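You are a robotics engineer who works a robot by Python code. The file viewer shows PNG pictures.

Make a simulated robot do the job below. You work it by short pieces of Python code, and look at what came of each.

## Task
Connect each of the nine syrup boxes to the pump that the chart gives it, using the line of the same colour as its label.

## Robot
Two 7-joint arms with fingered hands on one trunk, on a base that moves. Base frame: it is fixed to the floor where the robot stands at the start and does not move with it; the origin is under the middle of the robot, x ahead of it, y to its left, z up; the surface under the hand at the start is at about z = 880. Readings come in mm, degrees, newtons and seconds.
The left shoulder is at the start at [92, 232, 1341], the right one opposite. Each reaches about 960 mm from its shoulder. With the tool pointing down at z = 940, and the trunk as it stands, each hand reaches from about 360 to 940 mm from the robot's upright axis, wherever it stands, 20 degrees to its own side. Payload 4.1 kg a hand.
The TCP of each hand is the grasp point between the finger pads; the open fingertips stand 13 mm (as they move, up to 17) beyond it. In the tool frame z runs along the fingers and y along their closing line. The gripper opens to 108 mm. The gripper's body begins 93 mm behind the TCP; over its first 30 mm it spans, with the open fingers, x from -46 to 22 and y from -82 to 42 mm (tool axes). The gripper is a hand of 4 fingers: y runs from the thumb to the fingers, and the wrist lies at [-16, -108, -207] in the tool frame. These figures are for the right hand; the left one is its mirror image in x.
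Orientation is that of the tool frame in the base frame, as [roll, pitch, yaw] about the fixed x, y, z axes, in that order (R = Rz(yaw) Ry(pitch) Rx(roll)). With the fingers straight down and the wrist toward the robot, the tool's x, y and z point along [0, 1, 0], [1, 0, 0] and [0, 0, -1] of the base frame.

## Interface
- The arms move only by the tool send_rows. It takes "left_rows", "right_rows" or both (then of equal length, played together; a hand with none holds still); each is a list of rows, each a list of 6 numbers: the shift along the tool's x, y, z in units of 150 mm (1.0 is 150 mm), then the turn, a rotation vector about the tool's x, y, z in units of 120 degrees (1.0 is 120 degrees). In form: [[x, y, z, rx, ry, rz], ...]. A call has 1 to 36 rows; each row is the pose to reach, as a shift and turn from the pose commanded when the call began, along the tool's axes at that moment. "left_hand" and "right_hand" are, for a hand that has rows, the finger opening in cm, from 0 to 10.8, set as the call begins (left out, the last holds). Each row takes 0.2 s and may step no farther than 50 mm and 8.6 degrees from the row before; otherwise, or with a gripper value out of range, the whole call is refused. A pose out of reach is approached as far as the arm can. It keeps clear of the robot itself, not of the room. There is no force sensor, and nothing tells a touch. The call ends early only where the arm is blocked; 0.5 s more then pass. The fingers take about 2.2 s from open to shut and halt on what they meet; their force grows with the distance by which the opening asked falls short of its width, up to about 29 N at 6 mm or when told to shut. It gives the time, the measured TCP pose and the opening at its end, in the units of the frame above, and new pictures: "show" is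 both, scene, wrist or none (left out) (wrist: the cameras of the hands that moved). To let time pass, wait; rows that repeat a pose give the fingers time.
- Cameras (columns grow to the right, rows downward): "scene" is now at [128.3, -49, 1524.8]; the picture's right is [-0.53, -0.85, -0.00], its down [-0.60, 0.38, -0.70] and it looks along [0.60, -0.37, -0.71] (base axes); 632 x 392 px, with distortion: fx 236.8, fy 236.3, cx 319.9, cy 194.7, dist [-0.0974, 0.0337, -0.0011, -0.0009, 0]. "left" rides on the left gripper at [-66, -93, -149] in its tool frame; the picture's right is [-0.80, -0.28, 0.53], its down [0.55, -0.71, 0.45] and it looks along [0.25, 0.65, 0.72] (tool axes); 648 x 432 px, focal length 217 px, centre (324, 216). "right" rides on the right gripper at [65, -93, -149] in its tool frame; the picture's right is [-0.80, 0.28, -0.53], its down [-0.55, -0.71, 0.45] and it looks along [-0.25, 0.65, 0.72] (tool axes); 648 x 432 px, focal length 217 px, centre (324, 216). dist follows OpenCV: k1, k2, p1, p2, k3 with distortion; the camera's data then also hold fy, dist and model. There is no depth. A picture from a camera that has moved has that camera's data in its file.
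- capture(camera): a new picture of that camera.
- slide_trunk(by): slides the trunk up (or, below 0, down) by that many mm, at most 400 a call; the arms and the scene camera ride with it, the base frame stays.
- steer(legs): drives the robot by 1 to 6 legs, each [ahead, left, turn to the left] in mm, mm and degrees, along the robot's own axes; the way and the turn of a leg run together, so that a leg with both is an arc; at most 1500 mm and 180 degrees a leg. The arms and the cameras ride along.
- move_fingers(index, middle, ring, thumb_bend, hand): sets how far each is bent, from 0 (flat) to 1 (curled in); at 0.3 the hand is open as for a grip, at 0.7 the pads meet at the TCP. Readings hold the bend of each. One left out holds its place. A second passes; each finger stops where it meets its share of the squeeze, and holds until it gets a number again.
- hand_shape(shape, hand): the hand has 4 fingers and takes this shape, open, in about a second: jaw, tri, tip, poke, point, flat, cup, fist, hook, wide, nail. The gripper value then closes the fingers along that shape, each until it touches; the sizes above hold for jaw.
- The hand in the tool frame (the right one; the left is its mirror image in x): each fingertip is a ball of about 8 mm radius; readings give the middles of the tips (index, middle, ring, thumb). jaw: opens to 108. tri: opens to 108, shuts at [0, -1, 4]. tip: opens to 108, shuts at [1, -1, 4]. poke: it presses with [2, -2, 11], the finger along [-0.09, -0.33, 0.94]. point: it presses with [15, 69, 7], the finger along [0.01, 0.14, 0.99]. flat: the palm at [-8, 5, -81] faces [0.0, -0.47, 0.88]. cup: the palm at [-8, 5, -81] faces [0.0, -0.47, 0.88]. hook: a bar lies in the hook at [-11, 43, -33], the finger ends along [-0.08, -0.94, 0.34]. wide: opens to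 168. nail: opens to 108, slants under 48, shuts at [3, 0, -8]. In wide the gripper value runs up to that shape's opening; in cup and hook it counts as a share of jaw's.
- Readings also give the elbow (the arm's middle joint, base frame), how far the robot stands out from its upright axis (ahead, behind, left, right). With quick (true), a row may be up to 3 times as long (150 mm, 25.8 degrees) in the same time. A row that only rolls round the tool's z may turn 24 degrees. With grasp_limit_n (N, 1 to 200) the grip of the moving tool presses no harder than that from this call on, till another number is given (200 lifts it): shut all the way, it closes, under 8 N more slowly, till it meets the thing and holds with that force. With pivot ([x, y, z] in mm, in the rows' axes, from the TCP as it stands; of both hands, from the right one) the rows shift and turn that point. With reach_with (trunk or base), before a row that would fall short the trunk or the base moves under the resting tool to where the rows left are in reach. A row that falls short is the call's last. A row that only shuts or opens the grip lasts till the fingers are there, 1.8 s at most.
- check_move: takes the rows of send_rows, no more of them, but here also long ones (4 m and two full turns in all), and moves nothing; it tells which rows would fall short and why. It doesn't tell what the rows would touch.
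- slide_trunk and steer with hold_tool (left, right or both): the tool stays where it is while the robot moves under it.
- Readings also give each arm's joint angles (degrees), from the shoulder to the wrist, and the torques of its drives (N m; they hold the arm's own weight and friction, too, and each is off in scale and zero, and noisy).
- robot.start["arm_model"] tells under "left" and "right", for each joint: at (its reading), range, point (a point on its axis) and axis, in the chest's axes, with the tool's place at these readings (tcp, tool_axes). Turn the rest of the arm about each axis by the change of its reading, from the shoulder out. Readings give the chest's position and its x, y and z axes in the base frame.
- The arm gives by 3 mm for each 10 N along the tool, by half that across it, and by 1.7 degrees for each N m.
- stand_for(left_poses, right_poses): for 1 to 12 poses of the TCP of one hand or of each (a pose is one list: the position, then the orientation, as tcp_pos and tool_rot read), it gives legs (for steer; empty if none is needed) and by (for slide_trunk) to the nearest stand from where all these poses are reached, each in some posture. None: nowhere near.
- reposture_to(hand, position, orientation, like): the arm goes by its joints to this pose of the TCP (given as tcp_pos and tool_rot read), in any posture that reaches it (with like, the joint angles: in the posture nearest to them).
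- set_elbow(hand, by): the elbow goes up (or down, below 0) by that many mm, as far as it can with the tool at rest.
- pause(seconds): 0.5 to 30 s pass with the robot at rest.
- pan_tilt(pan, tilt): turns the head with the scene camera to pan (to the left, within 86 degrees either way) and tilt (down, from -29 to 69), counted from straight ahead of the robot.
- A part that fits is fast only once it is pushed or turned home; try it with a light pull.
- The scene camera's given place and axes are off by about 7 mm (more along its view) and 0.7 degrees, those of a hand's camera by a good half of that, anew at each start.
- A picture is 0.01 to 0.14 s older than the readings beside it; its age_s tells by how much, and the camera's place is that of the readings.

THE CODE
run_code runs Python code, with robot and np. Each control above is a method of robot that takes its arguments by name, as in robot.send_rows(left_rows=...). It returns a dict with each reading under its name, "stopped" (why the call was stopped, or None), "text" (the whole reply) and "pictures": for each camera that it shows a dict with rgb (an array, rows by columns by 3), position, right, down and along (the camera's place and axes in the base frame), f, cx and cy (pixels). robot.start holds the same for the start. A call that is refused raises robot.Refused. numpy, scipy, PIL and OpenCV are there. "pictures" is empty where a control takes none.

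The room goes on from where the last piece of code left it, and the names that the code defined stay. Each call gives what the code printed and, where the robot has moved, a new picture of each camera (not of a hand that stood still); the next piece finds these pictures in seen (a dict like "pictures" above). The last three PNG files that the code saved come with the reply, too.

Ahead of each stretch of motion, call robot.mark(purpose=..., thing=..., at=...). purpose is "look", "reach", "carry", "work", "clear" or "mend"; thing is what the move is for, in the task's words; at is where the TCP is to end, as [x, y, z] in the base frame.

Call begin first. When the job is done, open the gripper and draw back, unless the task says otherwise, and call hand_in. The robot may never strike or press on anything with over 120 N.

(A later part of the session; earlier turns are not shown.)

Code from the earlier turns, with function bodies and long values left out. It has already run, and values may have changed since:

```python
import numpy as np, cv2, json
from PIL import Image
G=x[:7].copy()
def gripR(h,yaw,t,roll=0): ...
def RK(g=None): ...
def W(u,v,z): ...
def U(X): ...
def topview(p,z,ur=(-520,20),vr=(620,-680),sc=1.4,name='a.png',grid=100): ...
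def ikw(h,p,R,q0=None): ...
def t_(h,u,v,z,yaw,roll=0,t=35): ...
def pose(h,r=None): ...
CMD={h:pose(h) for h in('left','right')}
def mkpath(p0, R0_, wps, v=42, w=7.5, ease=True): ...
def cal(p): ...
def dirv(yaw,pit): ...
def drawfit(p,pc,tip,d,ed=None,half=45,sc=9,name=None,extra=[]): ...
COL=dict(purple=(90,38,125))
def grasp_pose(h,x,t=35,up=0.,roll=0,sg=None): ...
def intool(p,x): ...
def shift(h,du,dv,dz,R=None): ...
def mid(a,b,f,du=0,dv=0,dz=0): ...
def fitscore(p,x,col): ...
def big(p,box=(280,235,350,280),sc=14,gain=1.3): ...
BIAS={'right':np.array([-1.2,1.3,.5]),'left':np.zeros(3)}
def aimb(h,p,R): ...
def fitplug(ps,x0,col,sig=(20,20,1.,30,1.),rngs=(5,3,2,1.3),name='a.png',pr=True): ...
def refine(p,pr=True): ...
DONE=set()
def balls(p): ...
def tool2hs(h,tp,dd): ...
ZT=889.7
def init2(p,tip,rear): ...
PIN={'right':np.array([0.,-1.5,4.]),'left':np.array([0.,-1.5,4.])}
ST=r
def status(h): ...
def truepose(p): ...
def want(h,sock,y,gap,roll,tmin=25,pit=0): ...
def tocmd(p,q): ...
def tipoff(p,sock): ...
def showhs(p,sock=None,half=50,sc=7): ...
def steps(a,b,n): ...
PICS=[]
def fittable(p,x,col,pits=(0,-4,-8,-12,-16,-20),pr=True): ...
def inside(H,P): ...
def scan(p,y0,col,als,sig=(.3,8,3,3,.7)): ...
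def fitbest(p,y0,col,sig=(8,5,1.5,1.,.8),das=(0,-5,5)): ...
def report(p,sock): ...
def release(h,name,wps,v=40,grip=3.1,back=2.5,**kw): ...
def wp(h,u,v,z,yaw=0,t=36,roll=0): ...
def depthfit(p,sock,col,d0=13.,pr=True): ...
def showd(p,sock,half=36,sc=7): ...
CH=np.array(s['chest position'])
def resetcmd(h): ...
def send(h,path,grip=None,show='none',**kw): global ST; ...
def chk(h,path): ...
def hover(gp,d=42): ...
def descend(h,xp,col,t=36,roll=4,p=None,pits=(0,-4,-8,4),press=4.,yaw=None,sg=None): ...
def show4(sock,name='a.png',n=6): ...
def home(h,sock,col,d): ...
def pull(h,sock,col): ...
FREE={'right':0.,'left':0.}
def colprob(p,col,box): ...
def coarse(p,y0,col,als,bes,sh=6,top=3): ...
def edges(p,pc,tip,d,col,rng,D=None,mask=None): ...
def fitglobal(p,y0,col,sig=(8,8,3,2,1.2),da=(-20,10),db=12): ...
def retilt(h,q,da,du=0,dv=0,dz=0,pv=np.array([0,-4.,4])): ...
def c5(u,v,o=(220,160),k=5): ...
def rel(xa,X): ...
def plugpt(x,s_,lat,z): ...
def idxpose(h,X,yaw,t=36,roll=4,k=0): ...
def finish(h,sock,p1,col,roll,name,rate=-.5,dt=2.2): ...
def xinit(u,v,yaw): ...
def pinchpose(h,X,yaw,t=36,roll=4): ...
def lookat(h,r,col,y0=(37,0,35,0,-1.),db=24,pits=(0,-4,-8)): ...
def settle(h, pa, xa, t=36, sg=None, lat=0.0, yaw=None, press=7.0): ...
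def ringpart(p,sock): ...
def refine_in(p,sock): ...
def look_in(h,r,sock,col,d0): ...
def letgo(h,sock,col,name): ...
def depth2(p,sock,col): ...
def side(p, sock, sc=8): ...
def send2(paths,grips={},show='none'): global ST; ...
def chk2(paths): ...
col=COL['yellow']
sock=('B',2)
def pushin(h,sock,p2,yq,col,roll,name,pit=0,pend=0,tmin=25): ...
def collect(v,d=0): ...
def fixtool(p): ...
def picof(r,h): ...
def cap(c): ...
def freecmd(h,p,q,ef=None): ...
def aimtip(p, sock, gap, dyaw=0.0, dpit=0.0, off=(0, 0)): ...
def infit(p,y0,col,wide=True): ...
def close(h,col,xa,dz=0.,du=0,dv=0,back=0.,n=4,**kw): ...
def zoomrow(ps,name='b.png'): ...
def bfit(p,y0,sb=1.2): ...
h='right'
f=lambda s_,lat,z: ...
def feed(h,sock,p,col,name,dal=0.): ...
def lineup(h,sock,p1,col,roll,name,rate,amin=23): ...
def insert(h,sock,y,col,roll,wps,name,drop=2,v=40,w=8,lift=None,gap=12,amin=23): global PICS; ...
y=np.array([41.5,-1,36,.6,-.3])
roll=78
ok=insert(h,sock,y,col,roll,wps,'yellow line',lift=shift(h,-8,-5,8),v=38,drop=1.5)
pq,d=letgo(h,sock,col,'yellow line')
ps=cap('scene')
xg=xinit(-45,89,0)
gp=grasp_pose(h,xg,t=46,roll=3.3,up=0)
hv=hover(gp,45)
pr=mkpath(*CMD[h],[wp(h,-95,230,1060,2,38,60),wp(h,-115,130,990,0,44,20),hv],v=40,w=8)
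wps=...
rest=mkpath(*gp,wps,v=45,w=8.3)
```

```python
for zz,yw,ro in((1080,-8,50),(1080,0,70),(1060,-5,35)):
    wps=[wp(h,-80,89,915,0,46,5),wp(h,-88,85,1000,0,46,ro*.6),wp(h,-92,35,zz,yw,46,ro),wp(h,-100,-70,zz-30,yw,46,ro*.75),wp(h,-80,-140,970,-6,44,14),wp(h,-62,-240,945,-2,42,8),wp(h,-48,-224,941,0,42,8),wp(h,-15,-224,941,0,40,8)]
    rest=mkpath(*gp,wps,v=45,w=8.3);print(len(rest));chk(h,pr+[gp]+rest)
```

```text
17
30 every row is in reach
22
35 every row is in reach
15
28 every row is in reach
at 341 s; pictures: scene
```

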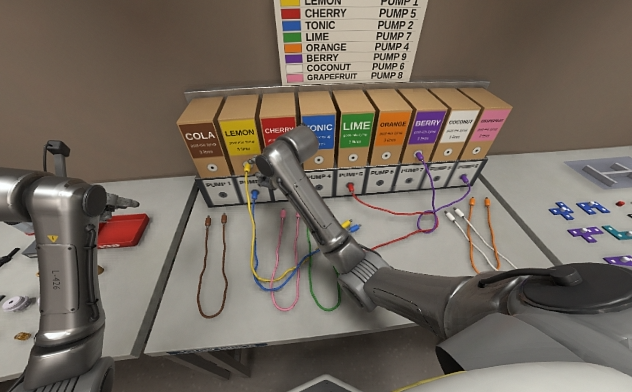

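```python
def descend(h,xp,col,p,t=44,roll=3.3,sg=37.,pits=(0,-4),yaw=None,zend=887.5,lat=0.,smin=35,grip=None,sig=(20,20,.5,30,1),rngs=(6,4,2.5,1.3)):
    refine(p);x=fitplug([p],xp,col,sig=sig,rngs=rngs,name=None);x=fittable(p,x,col,pits=pits);print('plug',x,'score',round(fitscore(p,x,col)))
    im0=drawfit(p,cal(p),W(*x[:3]),dirv(*x[3:]),half=44,sc=7)
    if fitscore(p,x,col)<smin: Image.fromarray(im0).save('a.png');return None,x
    f=lambda s_,z:freecmd(h,p,pinchpose(h,plugpt(x,s_,lat,z),x[3] if yaw is None else yaw,t,roll))
    path=mkpath(*CMD[h],[f(sg+9,904),f(sg,893.5)],v=16,ease=False)+[f(sg,890.5),f(sg,zend)]
    r=send(h,path,grip=grip,show='wrist');status(h)
    pa=picof(r,h);refine(pa,False);xa=fittable(pa,x,col,pits=pits);pa['yy']=tool2hs(h,*intool(pa,xa));print('plug',xa,'in hand',pa['yy'])
    Image.fromarray(np.hstack([im0,drawfit(pa,cal(pa),W(*xa[:3]),dirv(*xa[3:]),half=44,sc=7,extra=balls(pa))])).save('a.png');return pa,xa
col=COL['green'];sock=('P',7)
robot.mark(purpose='reach',thing='green line',at=list(map(float,gp[0])))
r=send(h,pr,grip=2.9,show='wrist');ph=picof(r,h)
pa,xa=descend(h,xg,col,ph,t=46)
```

```text
r 12 rows err [-1.8 -1.6  4.9] open 28.9 q [  15   10  -35  100  -39 -108  147]
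sockets P4 P6 P7 B4 B5 B6 v [-0.68, -0.42, 0.01, 0.11, -0.11, -0.11]
plug [-47.   88.  889.5  -2.4   0.2] med 0.1 n 93
[(0, 82), (-4, 73)]
plug [-47.1  87.9 889.7  -2.9   0. ] score 82
r 5 rows err [-1.2 -1.8  4.6] open 29.3 q [  17    8  -33   90  -38 -104  152]
pinch [-85.7  88.1 890.4] [[-0.1, 21.9, 4.4], [-10.6, -4.3, -49.7], [-27.0, -7.6, -59.9], [-0.8, -22.6, 3.4]] [9.4, 0.13, 0.87, 6.94, -0.27, -0.03, 0.1] t 345.9
[(0, 92), (-4, 82)]
plug [-47.2  87.8 889.7  -2.9  -0. ] in hand [46.2  0.1 38.4 -3.2 -0.9]
at 346 s; pictures: scene, right, a.png
```

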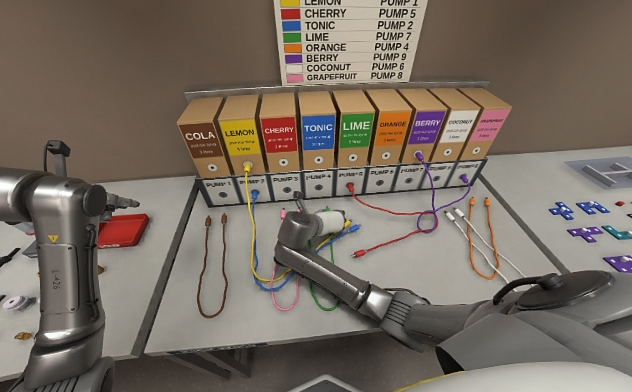

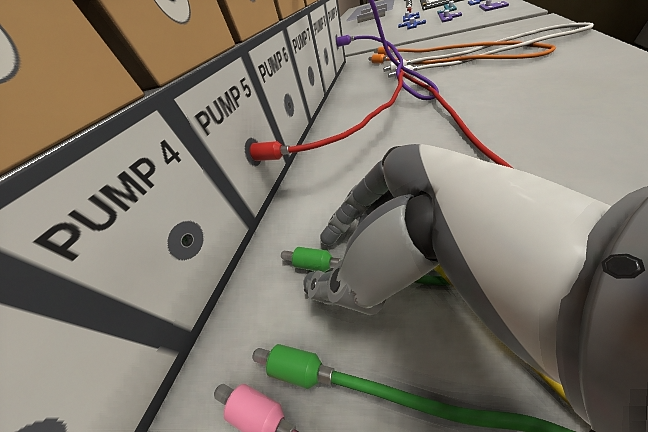

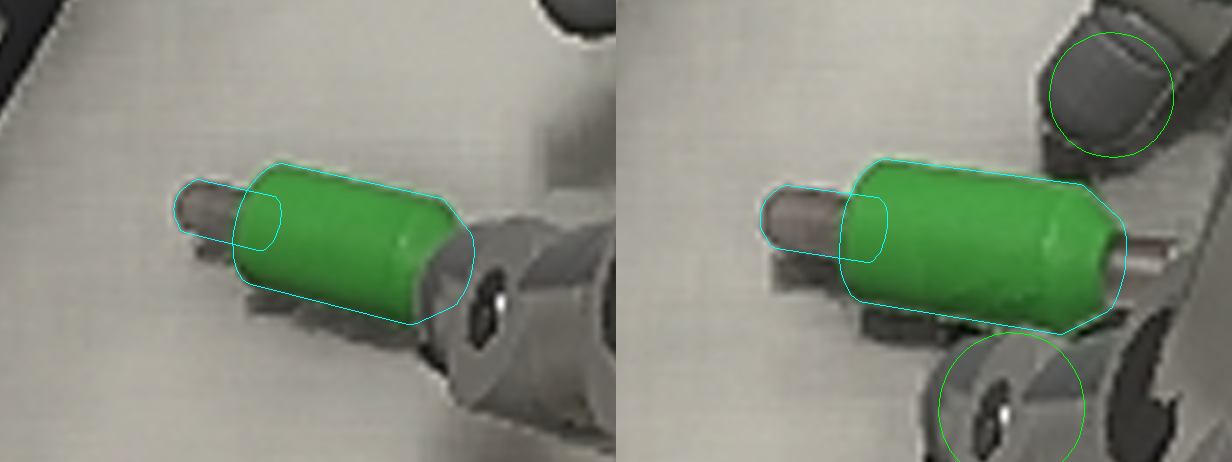

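```python
def gripok(y,p): return -1.7<y[4]<1.8 and 33<y[2]<38.8 and abs(y[1])<8 and p['score']>38
def cl(h,col,pa,xa,sg=36.3):
    yy=pa['yy'];lat=(yy[3]+1)*.6*(-1 if h=='right' else 1);a=np.radians(xa[3])
    return close(h,col,xa,dz=float(np.clip(-.8+yy[4]*.9,-3,1)),back=float(np.clip((sg-yy[2])*1.1+.8,-3,4.5)),du=-np.sin(a)*lat,dv=np.cos(a)*lat,n=5)
Rb,y=cl(h,col,pa,xa)
roll=8
if gripok(y,Rb):
    wps=[wp(h,-88,85,1000,0,46,30),wp(h,-92,35,1080,-8,46,50),wp(h,-100,-70,1050,-8,46,38),wp(h,-80,-140,970,-6,44,14),wp(h,-64,-250,946,-2,42,8)]
    ok=insert(h,sock,y,col,roll,wps,'green line',lift=shift(h,0,0,25),v=45,w=8.3,drop=5,gap=14);print(ok);show4(sock)
```

```text
r 5 rows err [-1.8 -2.7  5.6] open 15.0 q [  17    8  -33   89  -38 -104  153]
pinch [-84.7  88.4 889.8] [[1.0, 15.7, 4.0], [-9.6, -4.2, -54.6], [-28.0, -7.3, -61.9], [1.2, -11.0, 1.5]] [7.58, -0.43, 0.29, 6.79, 0.17, 0.22, -0.15] t 347.4
in hand [45.7  1.4 36.7  1.7 -0.3] [(78, 45.7)] hrel -1.3
r 17 rows err [ 0.2 -1.5  4.6] open 11.8 q [  6  23   6 106 -16 -85 117]
sockets P6 P7 P8 B8 v [0.7, 0.23, -0.58, 0.02, 0.01, -0.01]
t 351.9 y [38.1  1.6 37.3  1.8 -2.3] score [(73, 38.1)] tip off [-14.2  -0.3   2. ] [-0.8  2.8]
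   tips [[-0.4, 15.4, 3.7], [0.8, -9.3, 2.0]] rate -1.6
r 6 rows err [-2.1 -2.3  7.9] open 10.8 q [ 11  25   6 101 -12 -89 113]
   depth ('P', 7) [ 4.8  1.2 -0.5 -3.1  2.6] sd 0.41 score 27
   torq6 0.74
r 3 rows err [-6.4 -1.6  8.7] open 7.5 q [ 12  25   6  98 -12 -88 113]
   depth ('P', 7) [13.  0.  0.  0.  0.] sd 20.0 score 0
   torq6 2.45
False
at 356 s; pictures: scene, right, b.png, a.png
```

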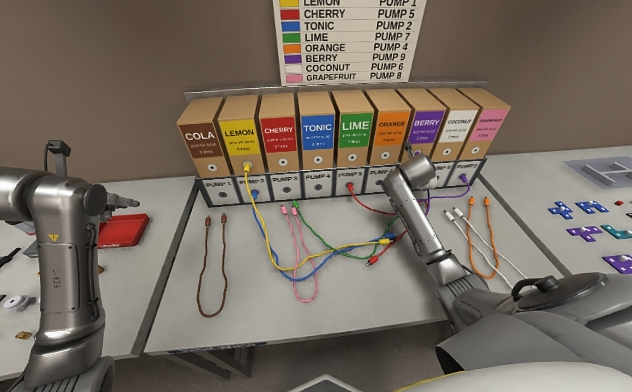

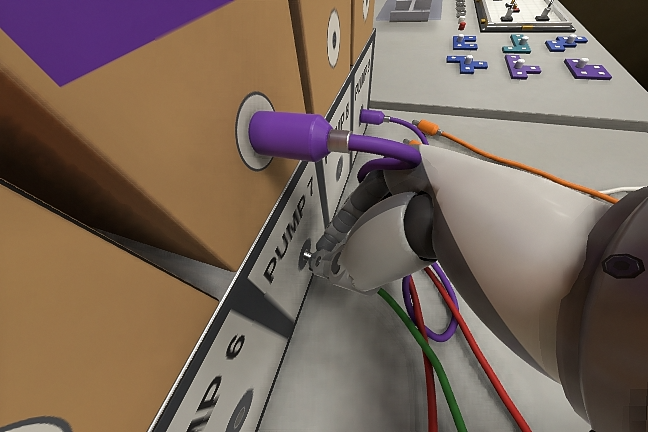

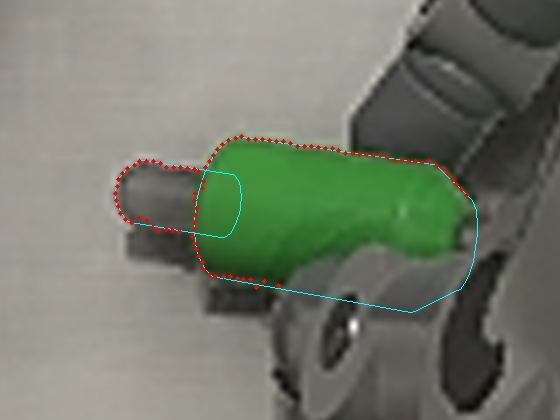

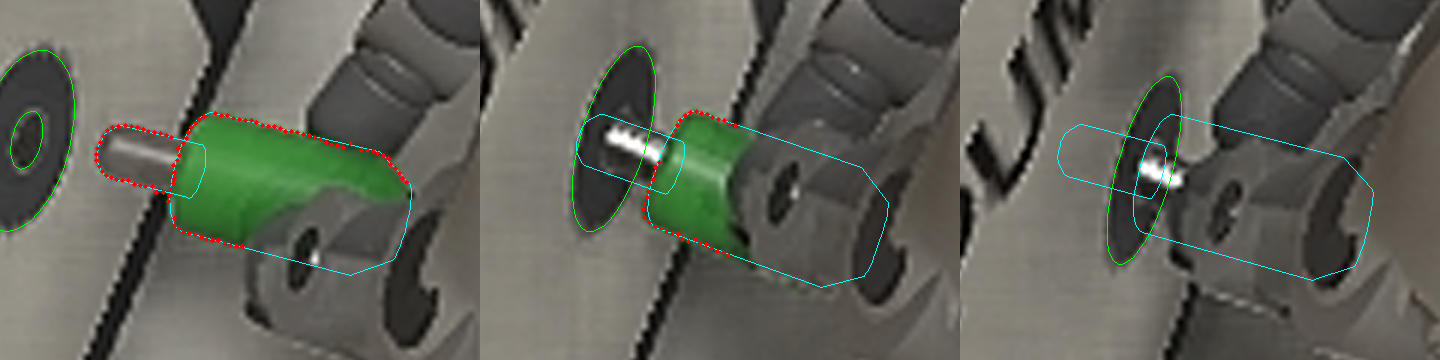

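```python
status(h);p=PICS[-1];print(U(truepose(p)[0]+truepose(p)[1]@PIN[h]),U(truepose(PICS[-2])[0]+truepose(PICS[-2])[1]@PIN[h]),PICS[-2]['tips'][[0,3]])
Image.fromarray(np.hstack([big(PICS[-2],(285,225,400,320),7,1.5),big(seen['right'],(285,225,400,320),7,1.5)])).save('a.png')
ps=cap('scene');topview(cal(ps),ZT,ur=(-470,20),vr=(450,-450),name='b.png',sc=1.6);
Image.fromarray(big(ps,(370,150,450,230),10,1.3)).save('c.png')
```

```text
pinch [ -18.  -221.6  948.5] [[1.4, 10.2, 3.1], [-8.8, -3.2, -53.8], [-27.3, -6.6, -62.6], [1.6, -5.6, 1.9]] [11.42, 7.24, 0.52, 7.28, 0.13, 2.45, 0.06] t 355.7
[ -17.6 -221.8  947.5] [ -30.3 -221.2  945.6] [[ 2.1  7.5  2.2]
 [ 2.4 -2.  -1.2]]
at 356 s; pictures: a.png, b.png, c.png
```

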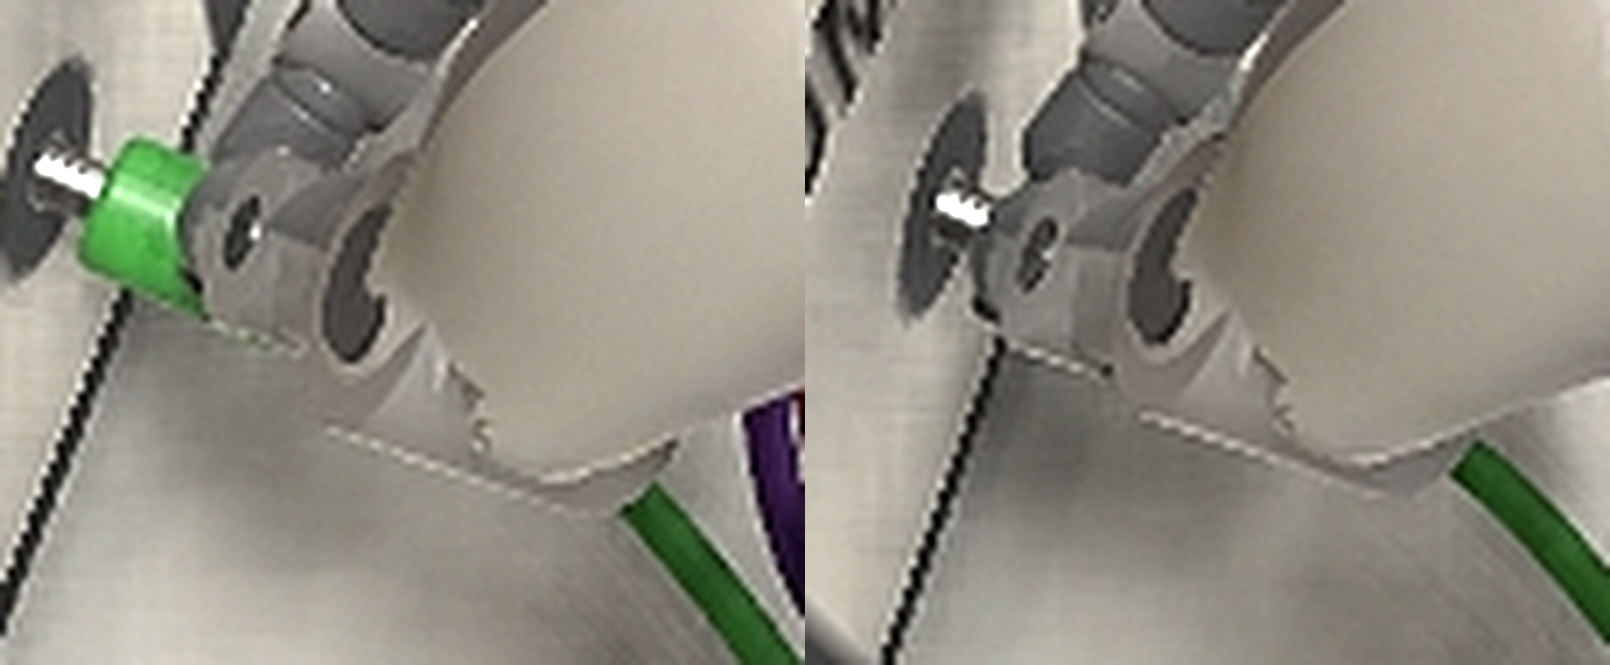

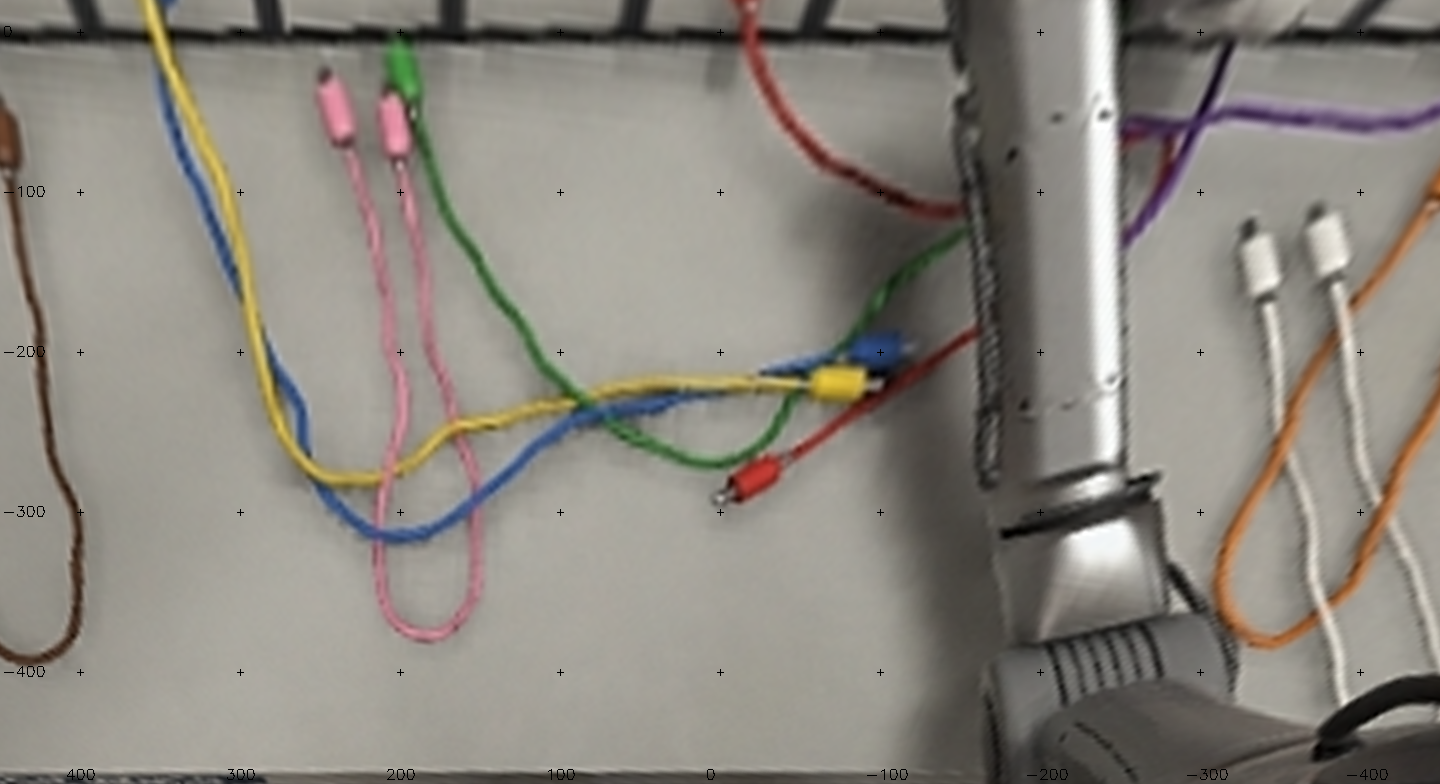

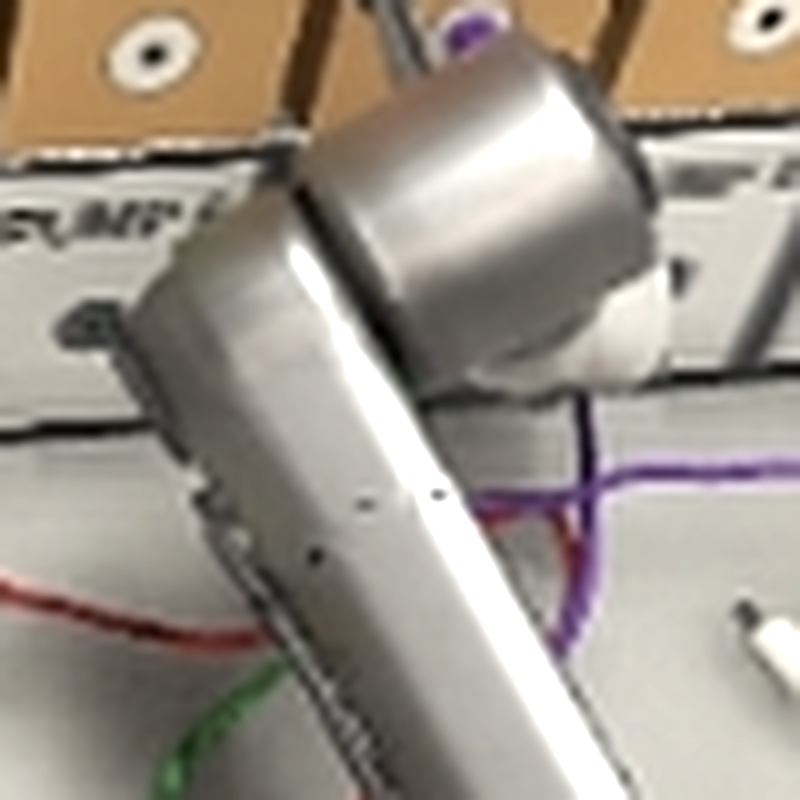

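```python
robot.mark(purpose='mend',thing='green line',at=list(map(float,shift(h,-22,0,0)[0])))
r=send(h,[shift(h,-5,0,5),shift(h,-6,0,5),shift(h,-8,0,4),shift(h,-15,0,3),shift(h,-21,0,2)],grip=3.0,show='wrist');status(h)
p=picof(r,h);refine_in(p,sock);print(U(truepose(p)[0]+truepose(p)[1]@PIN[h]))
y=fitglobal(p,np.array([33,0,36,0,-4.]),col,sig=(10,8,6,5,4),da=(-16,8));PICS.append(p);report(p,sock)
Image.fromarray(np.hstack([showhs(p,sock,half=45,sc=7),big(p,(270,228,360,295),7,1.3)[:469]])).save('a.png')
```

```text
r 5 rows err [-0.5 -0.5  2.7] open 33.7 q [ 10  25   6 102 -12 -89 113]
pinch [ -33.1 -220.6  944.5] [[-0.2, 25.2, 4.3], [-8.9, -4.3, -51.1], [-27.3, -7.1, -59.3], [-0.6, -22.9, 3.4]] [9.16, 9.0, 2.54, 7.61, -0.8, 0.44, 0.06] t 357.2
[ -33.3 -220.8  944.8]
t 357.1 y [31.5  9.  39.4 -1.1 -8.2] score [(94, 31.5), (91, 32.6), (92, 31.8)] tip off [ 6.2 -1.5 -2.2] [-7.7  3.2]
at 357 s; pictures: scene, right, a.png
```

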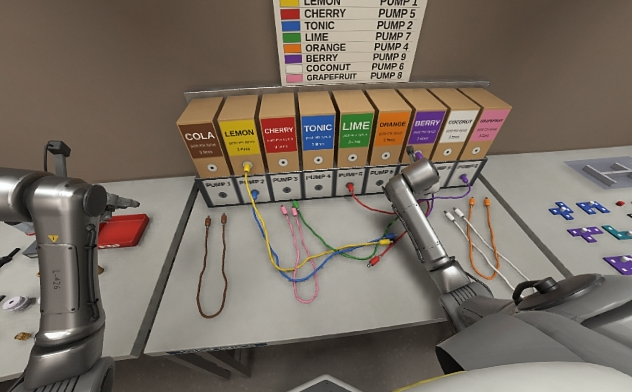

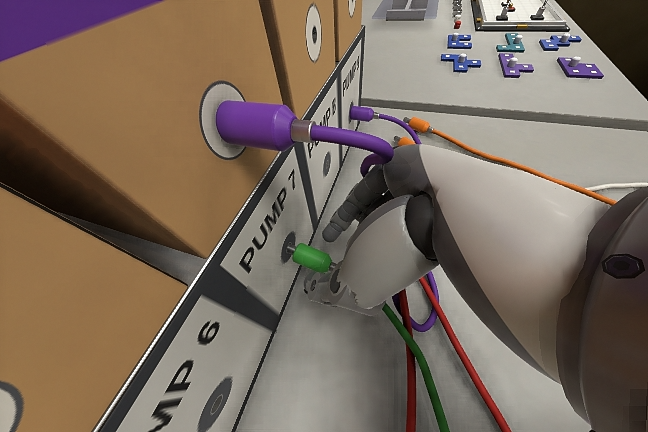

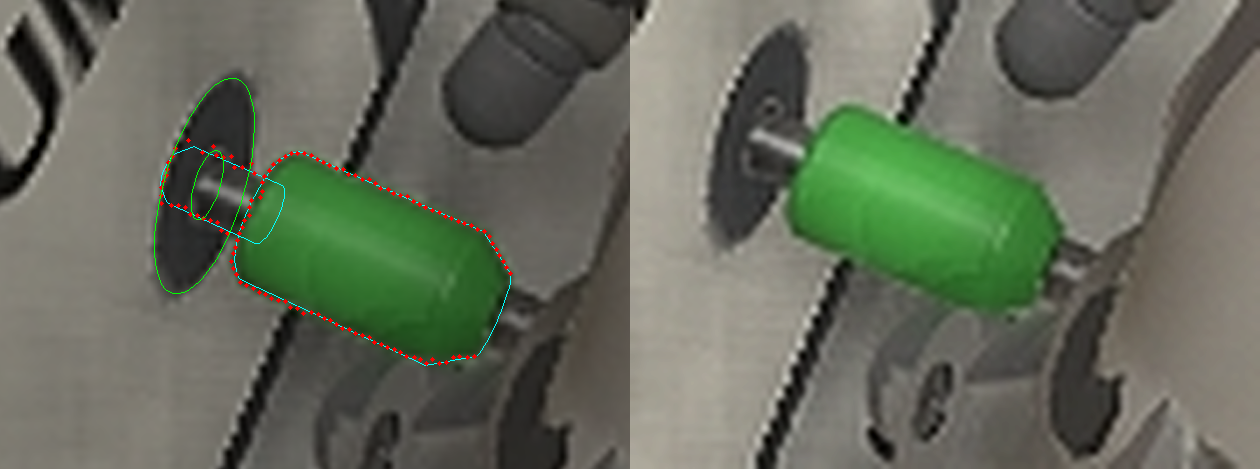

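```python
t0,R0=truepose(p)
f=lambda u,v,z:tocmd(p,(W(u,v,z)-R0@PIN[h],R0))
a=f(-29,-220.3,937)
r=send(h,[mid(CMD[h],a,.6),a]);r=send(h,[a]*4,grip=0,show='wrist');status(h)
p5,d=look_in(h,r,sock,col,6);y=fitglobal(dict(p5),np.array([31,9,35,1,1.]),col,sig=(6,6,4,2,2),da=(-4,4));print(y)
if d>4 and y[4]>-2:
    robot.mark(purpose='work',thing='green line',at=list(map(float,f(-21,-224,940)[0])))
    r=send(h,[f(-28,-222.5,938.7),f(-25,-224,940),f(-20,-224,940),f(-14,-224,940)],show='wrist');p6,d=look_in(h,r,sock,col,13)
    if d>13.2: print(pull(h,sock,col))
show4(sock,n=3)
```

```text
r 2 rows err [ 0.1 -2.7  3.5] open 30.9 q [ 10  25   6 100 -13 -88 114]
r 4 rows err [-0.2 -2.7  3.7] open 9.5 q [ 10  25   6 100 -13 -88 114]
pinch [ -28.5 -222.2  937.7] [[1.5, 12.6, 5.6], [-9.5, -3.4, -60.7], [-26.9, -7.2, -69.5], [-0.1, -13.3, 1.4]] [9.33, 8.51, 1.83, 8.16, -0.93, 0.76, 0.11] t 360.0
   depth ('P', 7) [ 6.4  1.4 -1.3 -0.1  4.1] sd 0.3 score 37
   torq6 0.76
[33.5  7.6 35.8 -0.7  0.4]
r 4 rows err [-6.8  0.3  3.2] open 9.5 q [ 12  25   6  98 -12 -87 113]
   depth ('P', 7) [14.3 -0.1 -0.4 -0.5  1.8] sd 0.24 score 59
   torq6 4.17
r 2 rows err [ 2.3 -0.4  1.3] open 9.3 q [ 11  26   6  99 -12 -88 114]
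   depth ('P', 7) [14.2  0.2 -0.3 -0.2  2.3] sd 0.23 score 62
   torq6 -0.08
True
at 362 s; pictures: scene, right, a.png
```

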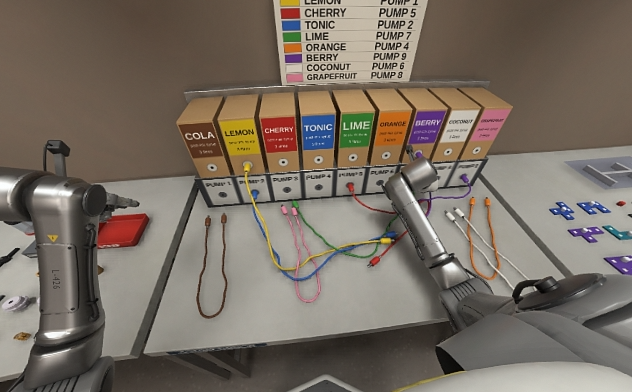

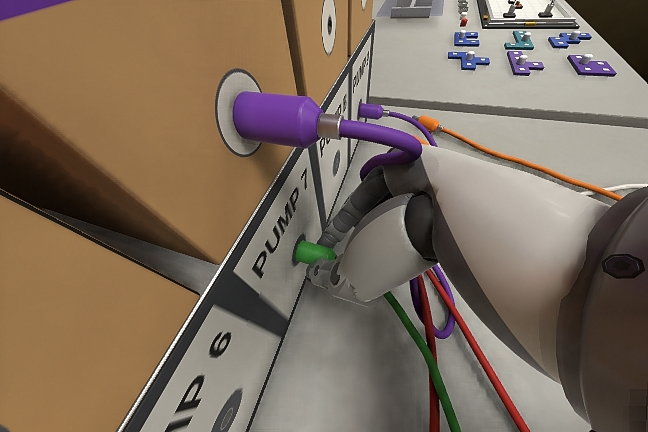

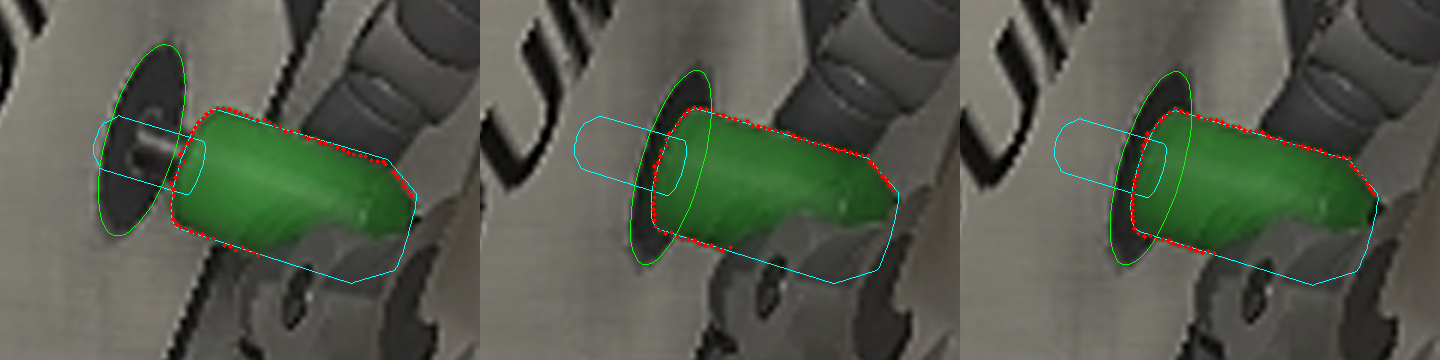

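```python
pq,d=letgo(h,sock,col,'green line')
xp=xinit(-24,249,17);gp=grasp_pose(h,xp,t=42,roll=3.3,up=0);hv=hover(gp,45)
pr=mkpath(*CMD[h],[wp(h,-75,-160,990,0,38,6),wp(h,-110,60,1000,8,40,5),hv],v=42,w=8)
print(t_(h,-380,-130,890,-110,3.3,40),t_(h,-380,-130,890,-80,3.3,40),t_(h,-390,0,890,-110,3.3,40),t_(h,-400,60,890,-150,3.3,40))
for zz,vv in((1150,60),(1120,0)):
    wps=[wp(h,-62,236,930,15,42,6),wp(h,-75,200,1060,8,42,45),wp(h,-90,vv,zz,0,42,70),wp(h,-220,-40,1050,-40,42,30),wp(h,-350,-110,940,-75,42,5),wp(h,-375,-130,893,-85,42,3)]
    rest=mkpath(*gp,wps,v=46,w=8.3);print(len(rest));chk(h,pr[::2]+[gp]+rest)
```

```text
r 5 rows err [ 0.9 -1.   0.2] open 32.9 q [ 11  26   7 103 -11 -91 112]
   depth ('P', 7) [14.2  0.2 -0.5  0.   3. ] sd 0.27 score 53
[  45  -21   82  100  -91 -105  170] e115 m2 [   3  -21   21  108  -75 -113  158] e62 m2 [  32  -21   54  104  -91 -113  170] e255 m2 [ 39  57 -65 118 109 -77 -34] e0 m26
25
33 right hand would fall short: row 16, 17, 18, 19, 20, 21, 22, 23, 24, 25, 26, 27, 28, 29, 30, 31, 32, 33 (row 16: the arm would meet the robot's body; short by 6.0 mm and 1.0 degrees; another posture of the arm reaches the last pose; with reach_with the robot looks for a place from which the rows are in reach)
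26
34 right hand would fall short: row 21, 22, 23, 24, 25, 26, 27, 28, 29, 30, 31, 32, 33, 34 (row 21: joint 6, 7 at its end (1 is at the shoulder); short by 6.0 mm and 3.0 degrees; another posture of the arm reaches the last pose; with reach_with the robot looks for a place from which the rows are in reach)
at 364 s; pictures: scene, right, c.png
```

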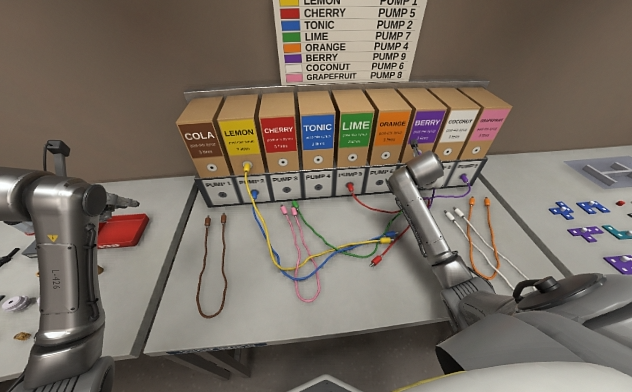

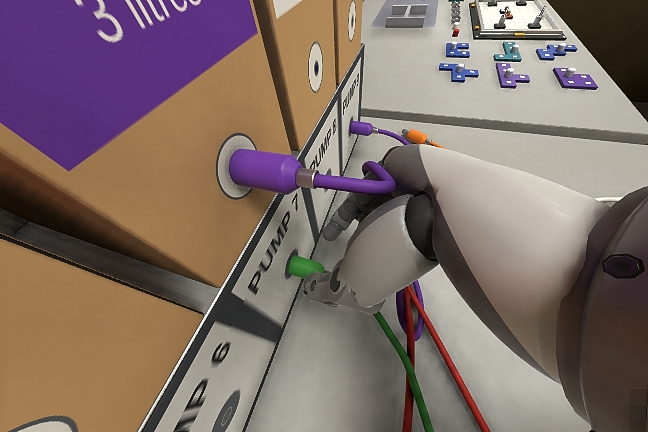

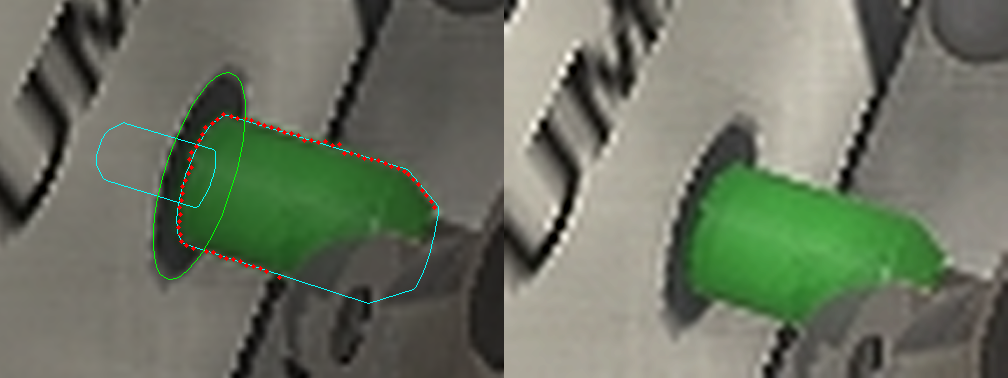

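```python
def hrange(hh,u,v,z=890,t=40,roll=3.3):
    out=[]
    for sgn in(-1,1):
        q0=None;last=None;y0=20 if hh=='right' else -40
        for yaw in range(y0,y0+sgn*200,sgn*10):
            q,e,m=ikw(hh,W(u,v,z),gripR(hh,G[2]+yaw,t,roll),q0)
            if e>3: break
            q0=list(q);last=yaw
        out.append(last)
    return out
for hh in('right','left'):
    print(hh)
    for u in(-60,-200,-300,-390):
        print(u,[(v,*hrange(hh,u,v)) for v in((400,250,100,-50,-200,-350,-500) if hh=='right' else (500,350,200,50,-100,-250))])
```

```text
right
-60 [(400, 10, 140), (250, -10, 160), (100, -40, 170), (-50, -60, 160), (-200, -70, 130), (-350, -70, 100), (-500, -70, 60)]
-200 [(400, None, None), (250, 0, 210), (100, -30, 210), (-50, -50, 210), (-200, -90, 210), (-350, -100, 150), (-500, -100, 80)]
-300 [(400, None, None), (250, 10, 210), (100, -20, 210), (-50, -50, 210), (-200, -60, 210), (-350, -120, 210), (-500, -110, 100)]
-390 [(400, None, None), (250, 10, 210), (100, -20, 210), (-50, -50, 210), (-200, -60, 210), (-350, -130, 210), (-500, -130, 130)]
left
-60 [(500, -100, 40), (350, -120, 30), (200, -120, -10), (50, -110, -40), (-100, None, None), (-250, None, None)]
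-200 [(500, -160, 50), (350, -170, 20), (200, -170, -10), (50, -160, -40), (-100, None, None), (-250, None, None)]
-300 [(500, -230, 60), (350, -230, 30), (200, -230, 0), (50, -190, -30), (-100, None, None), (-250, None, None)]
-390 [(500, -230, 60), (350, -230, 40), (200, -230, 10), (50, -220, -20), (-100, None, None), (-250, None, None)]
at 364 s; pictures: none, as the robot has not moved
```

```python
def ikpath(hh,path,q0=None,dz=0,pr=True):
    global CH
    C0=CH.copy();CH=np.array(ST['chest position'])+[0,0,dz];q=list(ST[hh+'_joint angles']) if q0 is None else q0;out=[]
    for p_,R_ in path:
        q,e,m=ikw(hh,p_,R_,list(q));out.append((e,m,np.round(q).astype(int).tolist()))
    CH=C0
    if pr:print('max err',round(max(o[0] for o in out)),'bad rows',[i for i,o in enumerate(out) if o[0]>3],'min margin',round(min(o[1] for o in out)),'last',out[-1][2])
    return out
print(CH,ST['chest position'],ST['trunk travel left (down, up)'] if 'trunk travel left (down, up)' in ST else '')
wps=[wp(h,-62,236,930,15,42,6),wp(h,-75,210,1040,10,42,40),wp(h,-95,90,1130,0,42,60),wp(h,-150,-30,1110,-5,42,50),wp(h,-290,-130,1000,-25,42,15),wp(h,-365,-195,930,-40,42,4),wp(h,-335,-245,900,-42,42,3),wp(h,-325,-255,893,-42,42,3)]
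rest=mkpath(*gp,wps,v=46,w=8.3);print(len(rest))
for dz in(0,100):
    ikpath(h,pr+[gp]+rest,dz=dz)
    for nm,(u,v,yw) in dict(Yl=(-220,-62,-90),Br=(-198,-88,-85)).items(): ikpath('left',[wp('left',u,v,890,yw,40,3)],q0=[63,-4,-90,75,20,-49,123],dz=dz)
    for i in(1,3,4,5): ikpath('left',[wp('left',-20,(5-i)*112,1061,0,36,78)],q0=[45,4,-15,87,37,-91,141],dz=dz)
    for i in(3,4,5,6,8,9): ikpath('right',[wp('right',-20,(5-i)*112,1061,0,36,78)],q0=[15,27,15,112,60,-86,150],dz=dz)
```

```text
[   3.6   -2.7 1317.7] [5.5, -0.4, 1317.3] [-825.0, 115.0]
23
max err 62 bad rows [23, 24, 25, 26, 31, 32, 33, 34, 35, 36] min margin 2 last [83, -13, 145, 122, -35, -14, 39]
max err 0 bad rows [] min margin 13 last [36, -10, -71, 78, 5, -51, 91]
max err 0 bad rows [] min margin 8 last [38, -15, -71, 69, 1, -50, 98]
max err 0 bad rows [] min margin 30 last [44, 22, -18, 86, 59, -79, 142]
max err 0 bad rows [] min margin 19 last [43, -4, -21, 87, 33, -83, 152]
max err 0 bad rows [] min margin 9 last [46, -14, -26, 79, 25, -78, 157]
max err 3 bad rows [0] min margin 2 last [53, -21, -33, 65, 22, -69, 166]
max err 0 bad rows [] min margin 15 last [30, -8, 7, 108, 11, -97, 146]
max err 0 bad rows [] min margin 14 last [25, 5, 12, 114, 26, -101, 147]
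max err 0 bad rows [] min margin 20 last [17, 26, 12, 115, 47, -93, 152]
max err 0 bad rows [] min margin 22 last [8, 46, 13, 110, 67, -79, 150]
max err 0 bad rows [] min margin 42 last [2, 67, 16, 77, 97, -73, 119]
max err 0 bad rows [] min margin 27 last [23, 69, 18, 39, 89, -88, 94]
max err 0 bad rows [] min margin 6 last [-12, -16, 23, 103, -60, -76, 142]
max err 0 bad rows [] min margin 9 last [29, -14, -70, 60, -1, -35, 88]
max err 1 bad rows [] min margin 2 last [32, -21, -70, 47, -9, -32, 99]
max err 0 bad rows [] min margin 40 last [39, 17, -17, 76, 55, -73, 131]
max err 0 bad rows [] min margin 18 last [38, -5, -22, 78, 31, -71, 144]
max err 0 bad rows [] min margin 8 last [40, -15, -27, 69, 23, -66, 151]
max err 10 bad rows [0] min margin 2 last [48, -21, -36, 54, 22, -55, 162]
max err 0 bad rows [] min margin 16 last [22, -7, 5, 100, 13, -82, 143]
max err 0 bad rows [] min margin 26 last [18, 3, 11, 106, 25, -87, 139]
max err 0 bad rows [] min margin 29 last [13, 17, 14, 107, 41, -86, 139]
max err 0 bad rows [] min margin 36 last [7, 34, 15, 101, 58, -78, 136]
max err 0 bad rows [] min margin 41 last [6, 57, 17, 68, 88, -74, 109]
max err 47 bad rows [0] min margin 23 last [27, 64, 12, 25, 91, -83, 81]
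at 364 s; pictures: none, as the robot has not moved
```

```python
o=ikpath(h,pr+[gp]+rest,dz=70);DZ=70 if max(a[0] for a in o)<2 and min(a[1] for a in o)>=3 else 100
robot.mark(purpose='reach',thing='pink line',at=list(map(float,gp[0])))
ST=robot.slide_trunk(by=DZ,hold_tool='right');print(DZ,ST['stopped'],ST['chest position'],(pose(h)[0]-CMD[h][0])@RK()[1],pose('left')[0]-CMD['left'][0])
CH=np.array(ST['chest position']);CMD['left']=(CMD['left'][0]+[0,0,DZ],CMD['left'][1])
print(ST['text'][:300])
chk(h,pr[::2]+[gp]+rest)
```

```text
max err 0 bad rows [] min margin 2 last [-11, -16, 23, 108, -60, -79, 138]
100 None [3.8, -1.0, 1417.2] [ 1.1 -1.3  1.3] [ 1.3 -3.9 98.2]
time_s: 366.0
left_tcp_pos: [656.8, 268.4, 1210.6]
left_tool_rot: [-154.9, 35.5, 164.7]
left_opening: 30.1
left_shape: tip
left_bend: [0.58, 0.93, 0.95, 0.58]
left_fingertips: [[-0.9, 22.0, 3.4], [8.1, -4.2, -50.3], [27.7, -7.8, -59.9], [0.9, -24.3, 3.1]]
left_joint angles: [30.4, 20.2, -4.6, 120.8,
31 every row is in reach
at 366 s; pictures: scene, right, left
```

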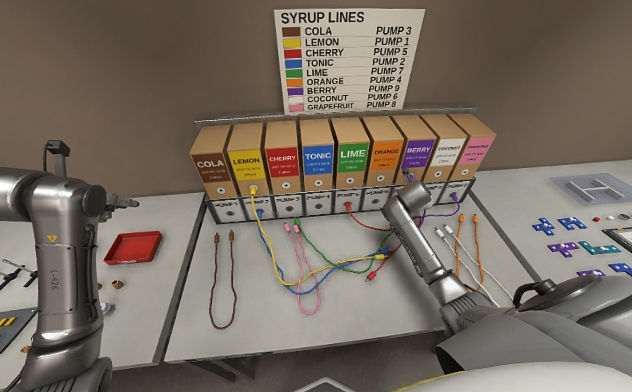

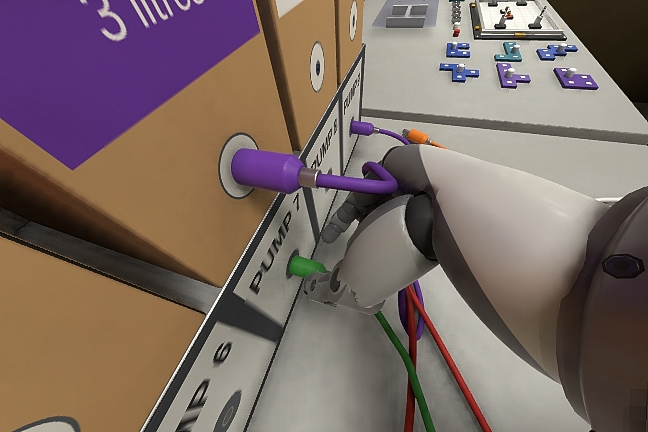

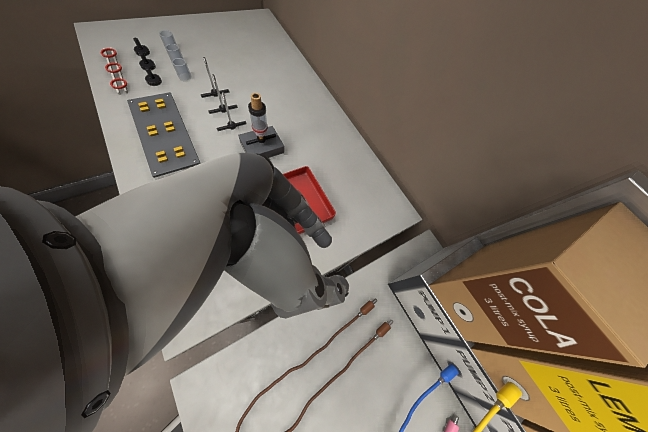

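```python
col=COL['pink']
r=send(h,pr,grip=2.5,show='wrist');ph=picof(r,h);refine(ph)
topview(cal(ph),ZT,ur=(-160,10),vr=(340,120),name='b.png',sc=5,grid=20);
xp=fitplug([ph],xp,col,sig=(20,20,.5,30,1),rngs=(6,4,2.5,1.3),name='a.png');print(fitscore(ph,xp,col))
```

```text
r 14 rows err [-0.  -1.2 -1.6] open 24.7 q [ 19  -2 -35  74 -42 -85 147]
sockets P3 P4 P6 B3 B4 v [0.49, -1.1, -0.85, 0.07, 0.01, 0.03]
plug [-23.2 247.7 889.6  18.3   0.5] med 0.17 n 104
84.32607353623976
at 370 s; pictures: scene, right, b.png, a.png
```

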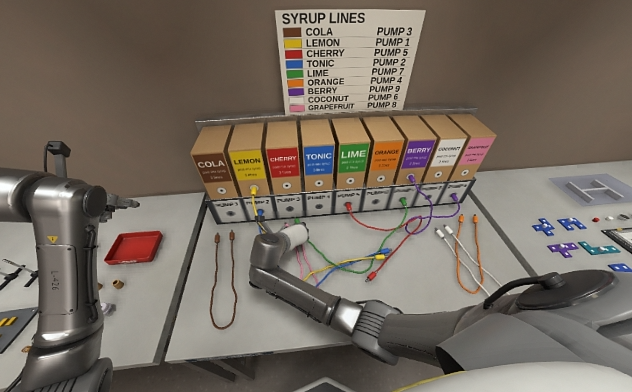

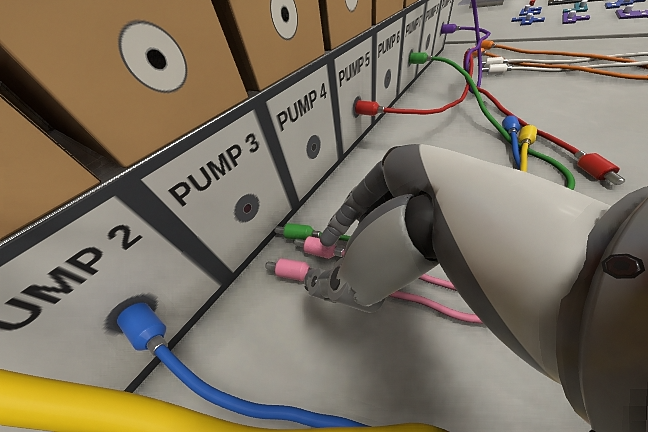

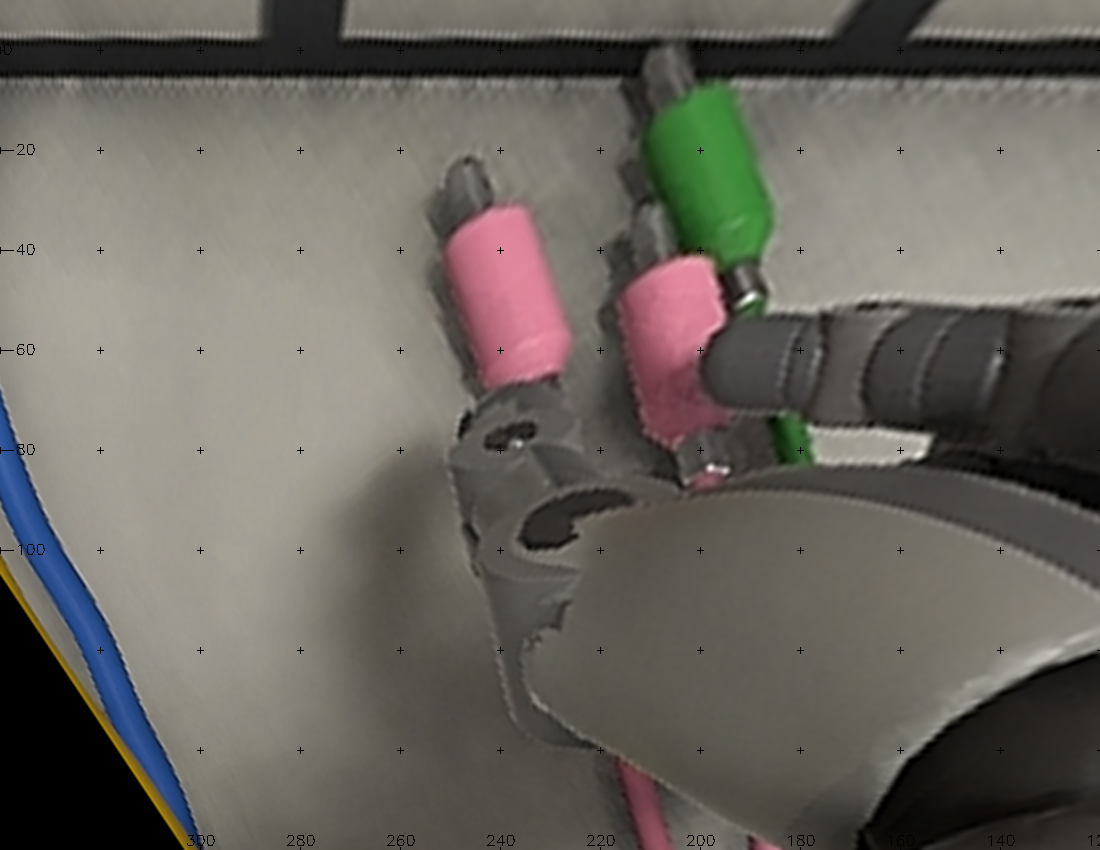

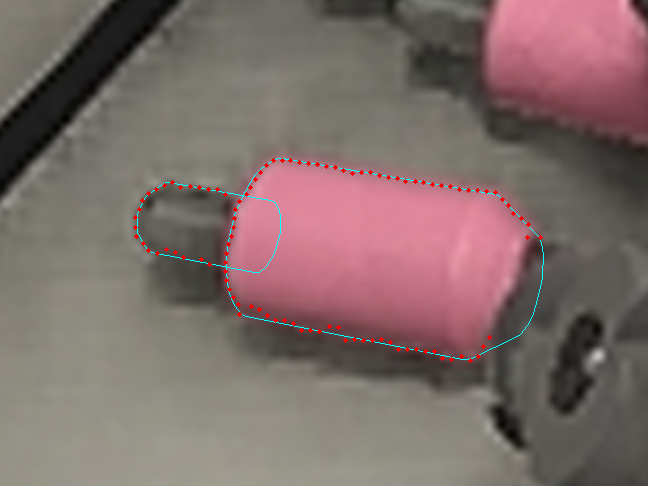

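```python
BIAS['right']=np.array([0,-1.2,.8])
pa,xa=descend(h,xp,col,ph,t=42,sg=34,lat=6,zend=886.5)
```

```text
sockets P3 P4 P6 B3 B4 v [0.49, -1.1, -0.85, 0.07, 0.01, 0.03]
plug [-23.1 247.8 889.4  18.8   0.7] med 0.16 n 103
[(0, 81), (-4, 70)]
plug [-23.5 248.  889.7  18.8   0.1] score 81
r 5 rows err [-0.4 -0.5  4.6] open 24.8 q [ 24   0 -40  62 -37 -80 154]
pinch [-58.4 243.2 889.8] [[0.4, 18.2, 4.3], [-9.5, -3.4, -51.5], [-27.1, -7.6, -60.2], [-1.5, -21.7, 3.3]] [7.4, -0.17, 0.73, 5.06, 0.43, -0.74, -0.19] t 371.4
[(0, 63), (-4, 80)]
plug [-25.  251.9 888.7  16.8  -3.9] in hand [46.1  2.3 34.2 -0.7  1.1]
at 371 s; pictures: scene, right, a.png
```

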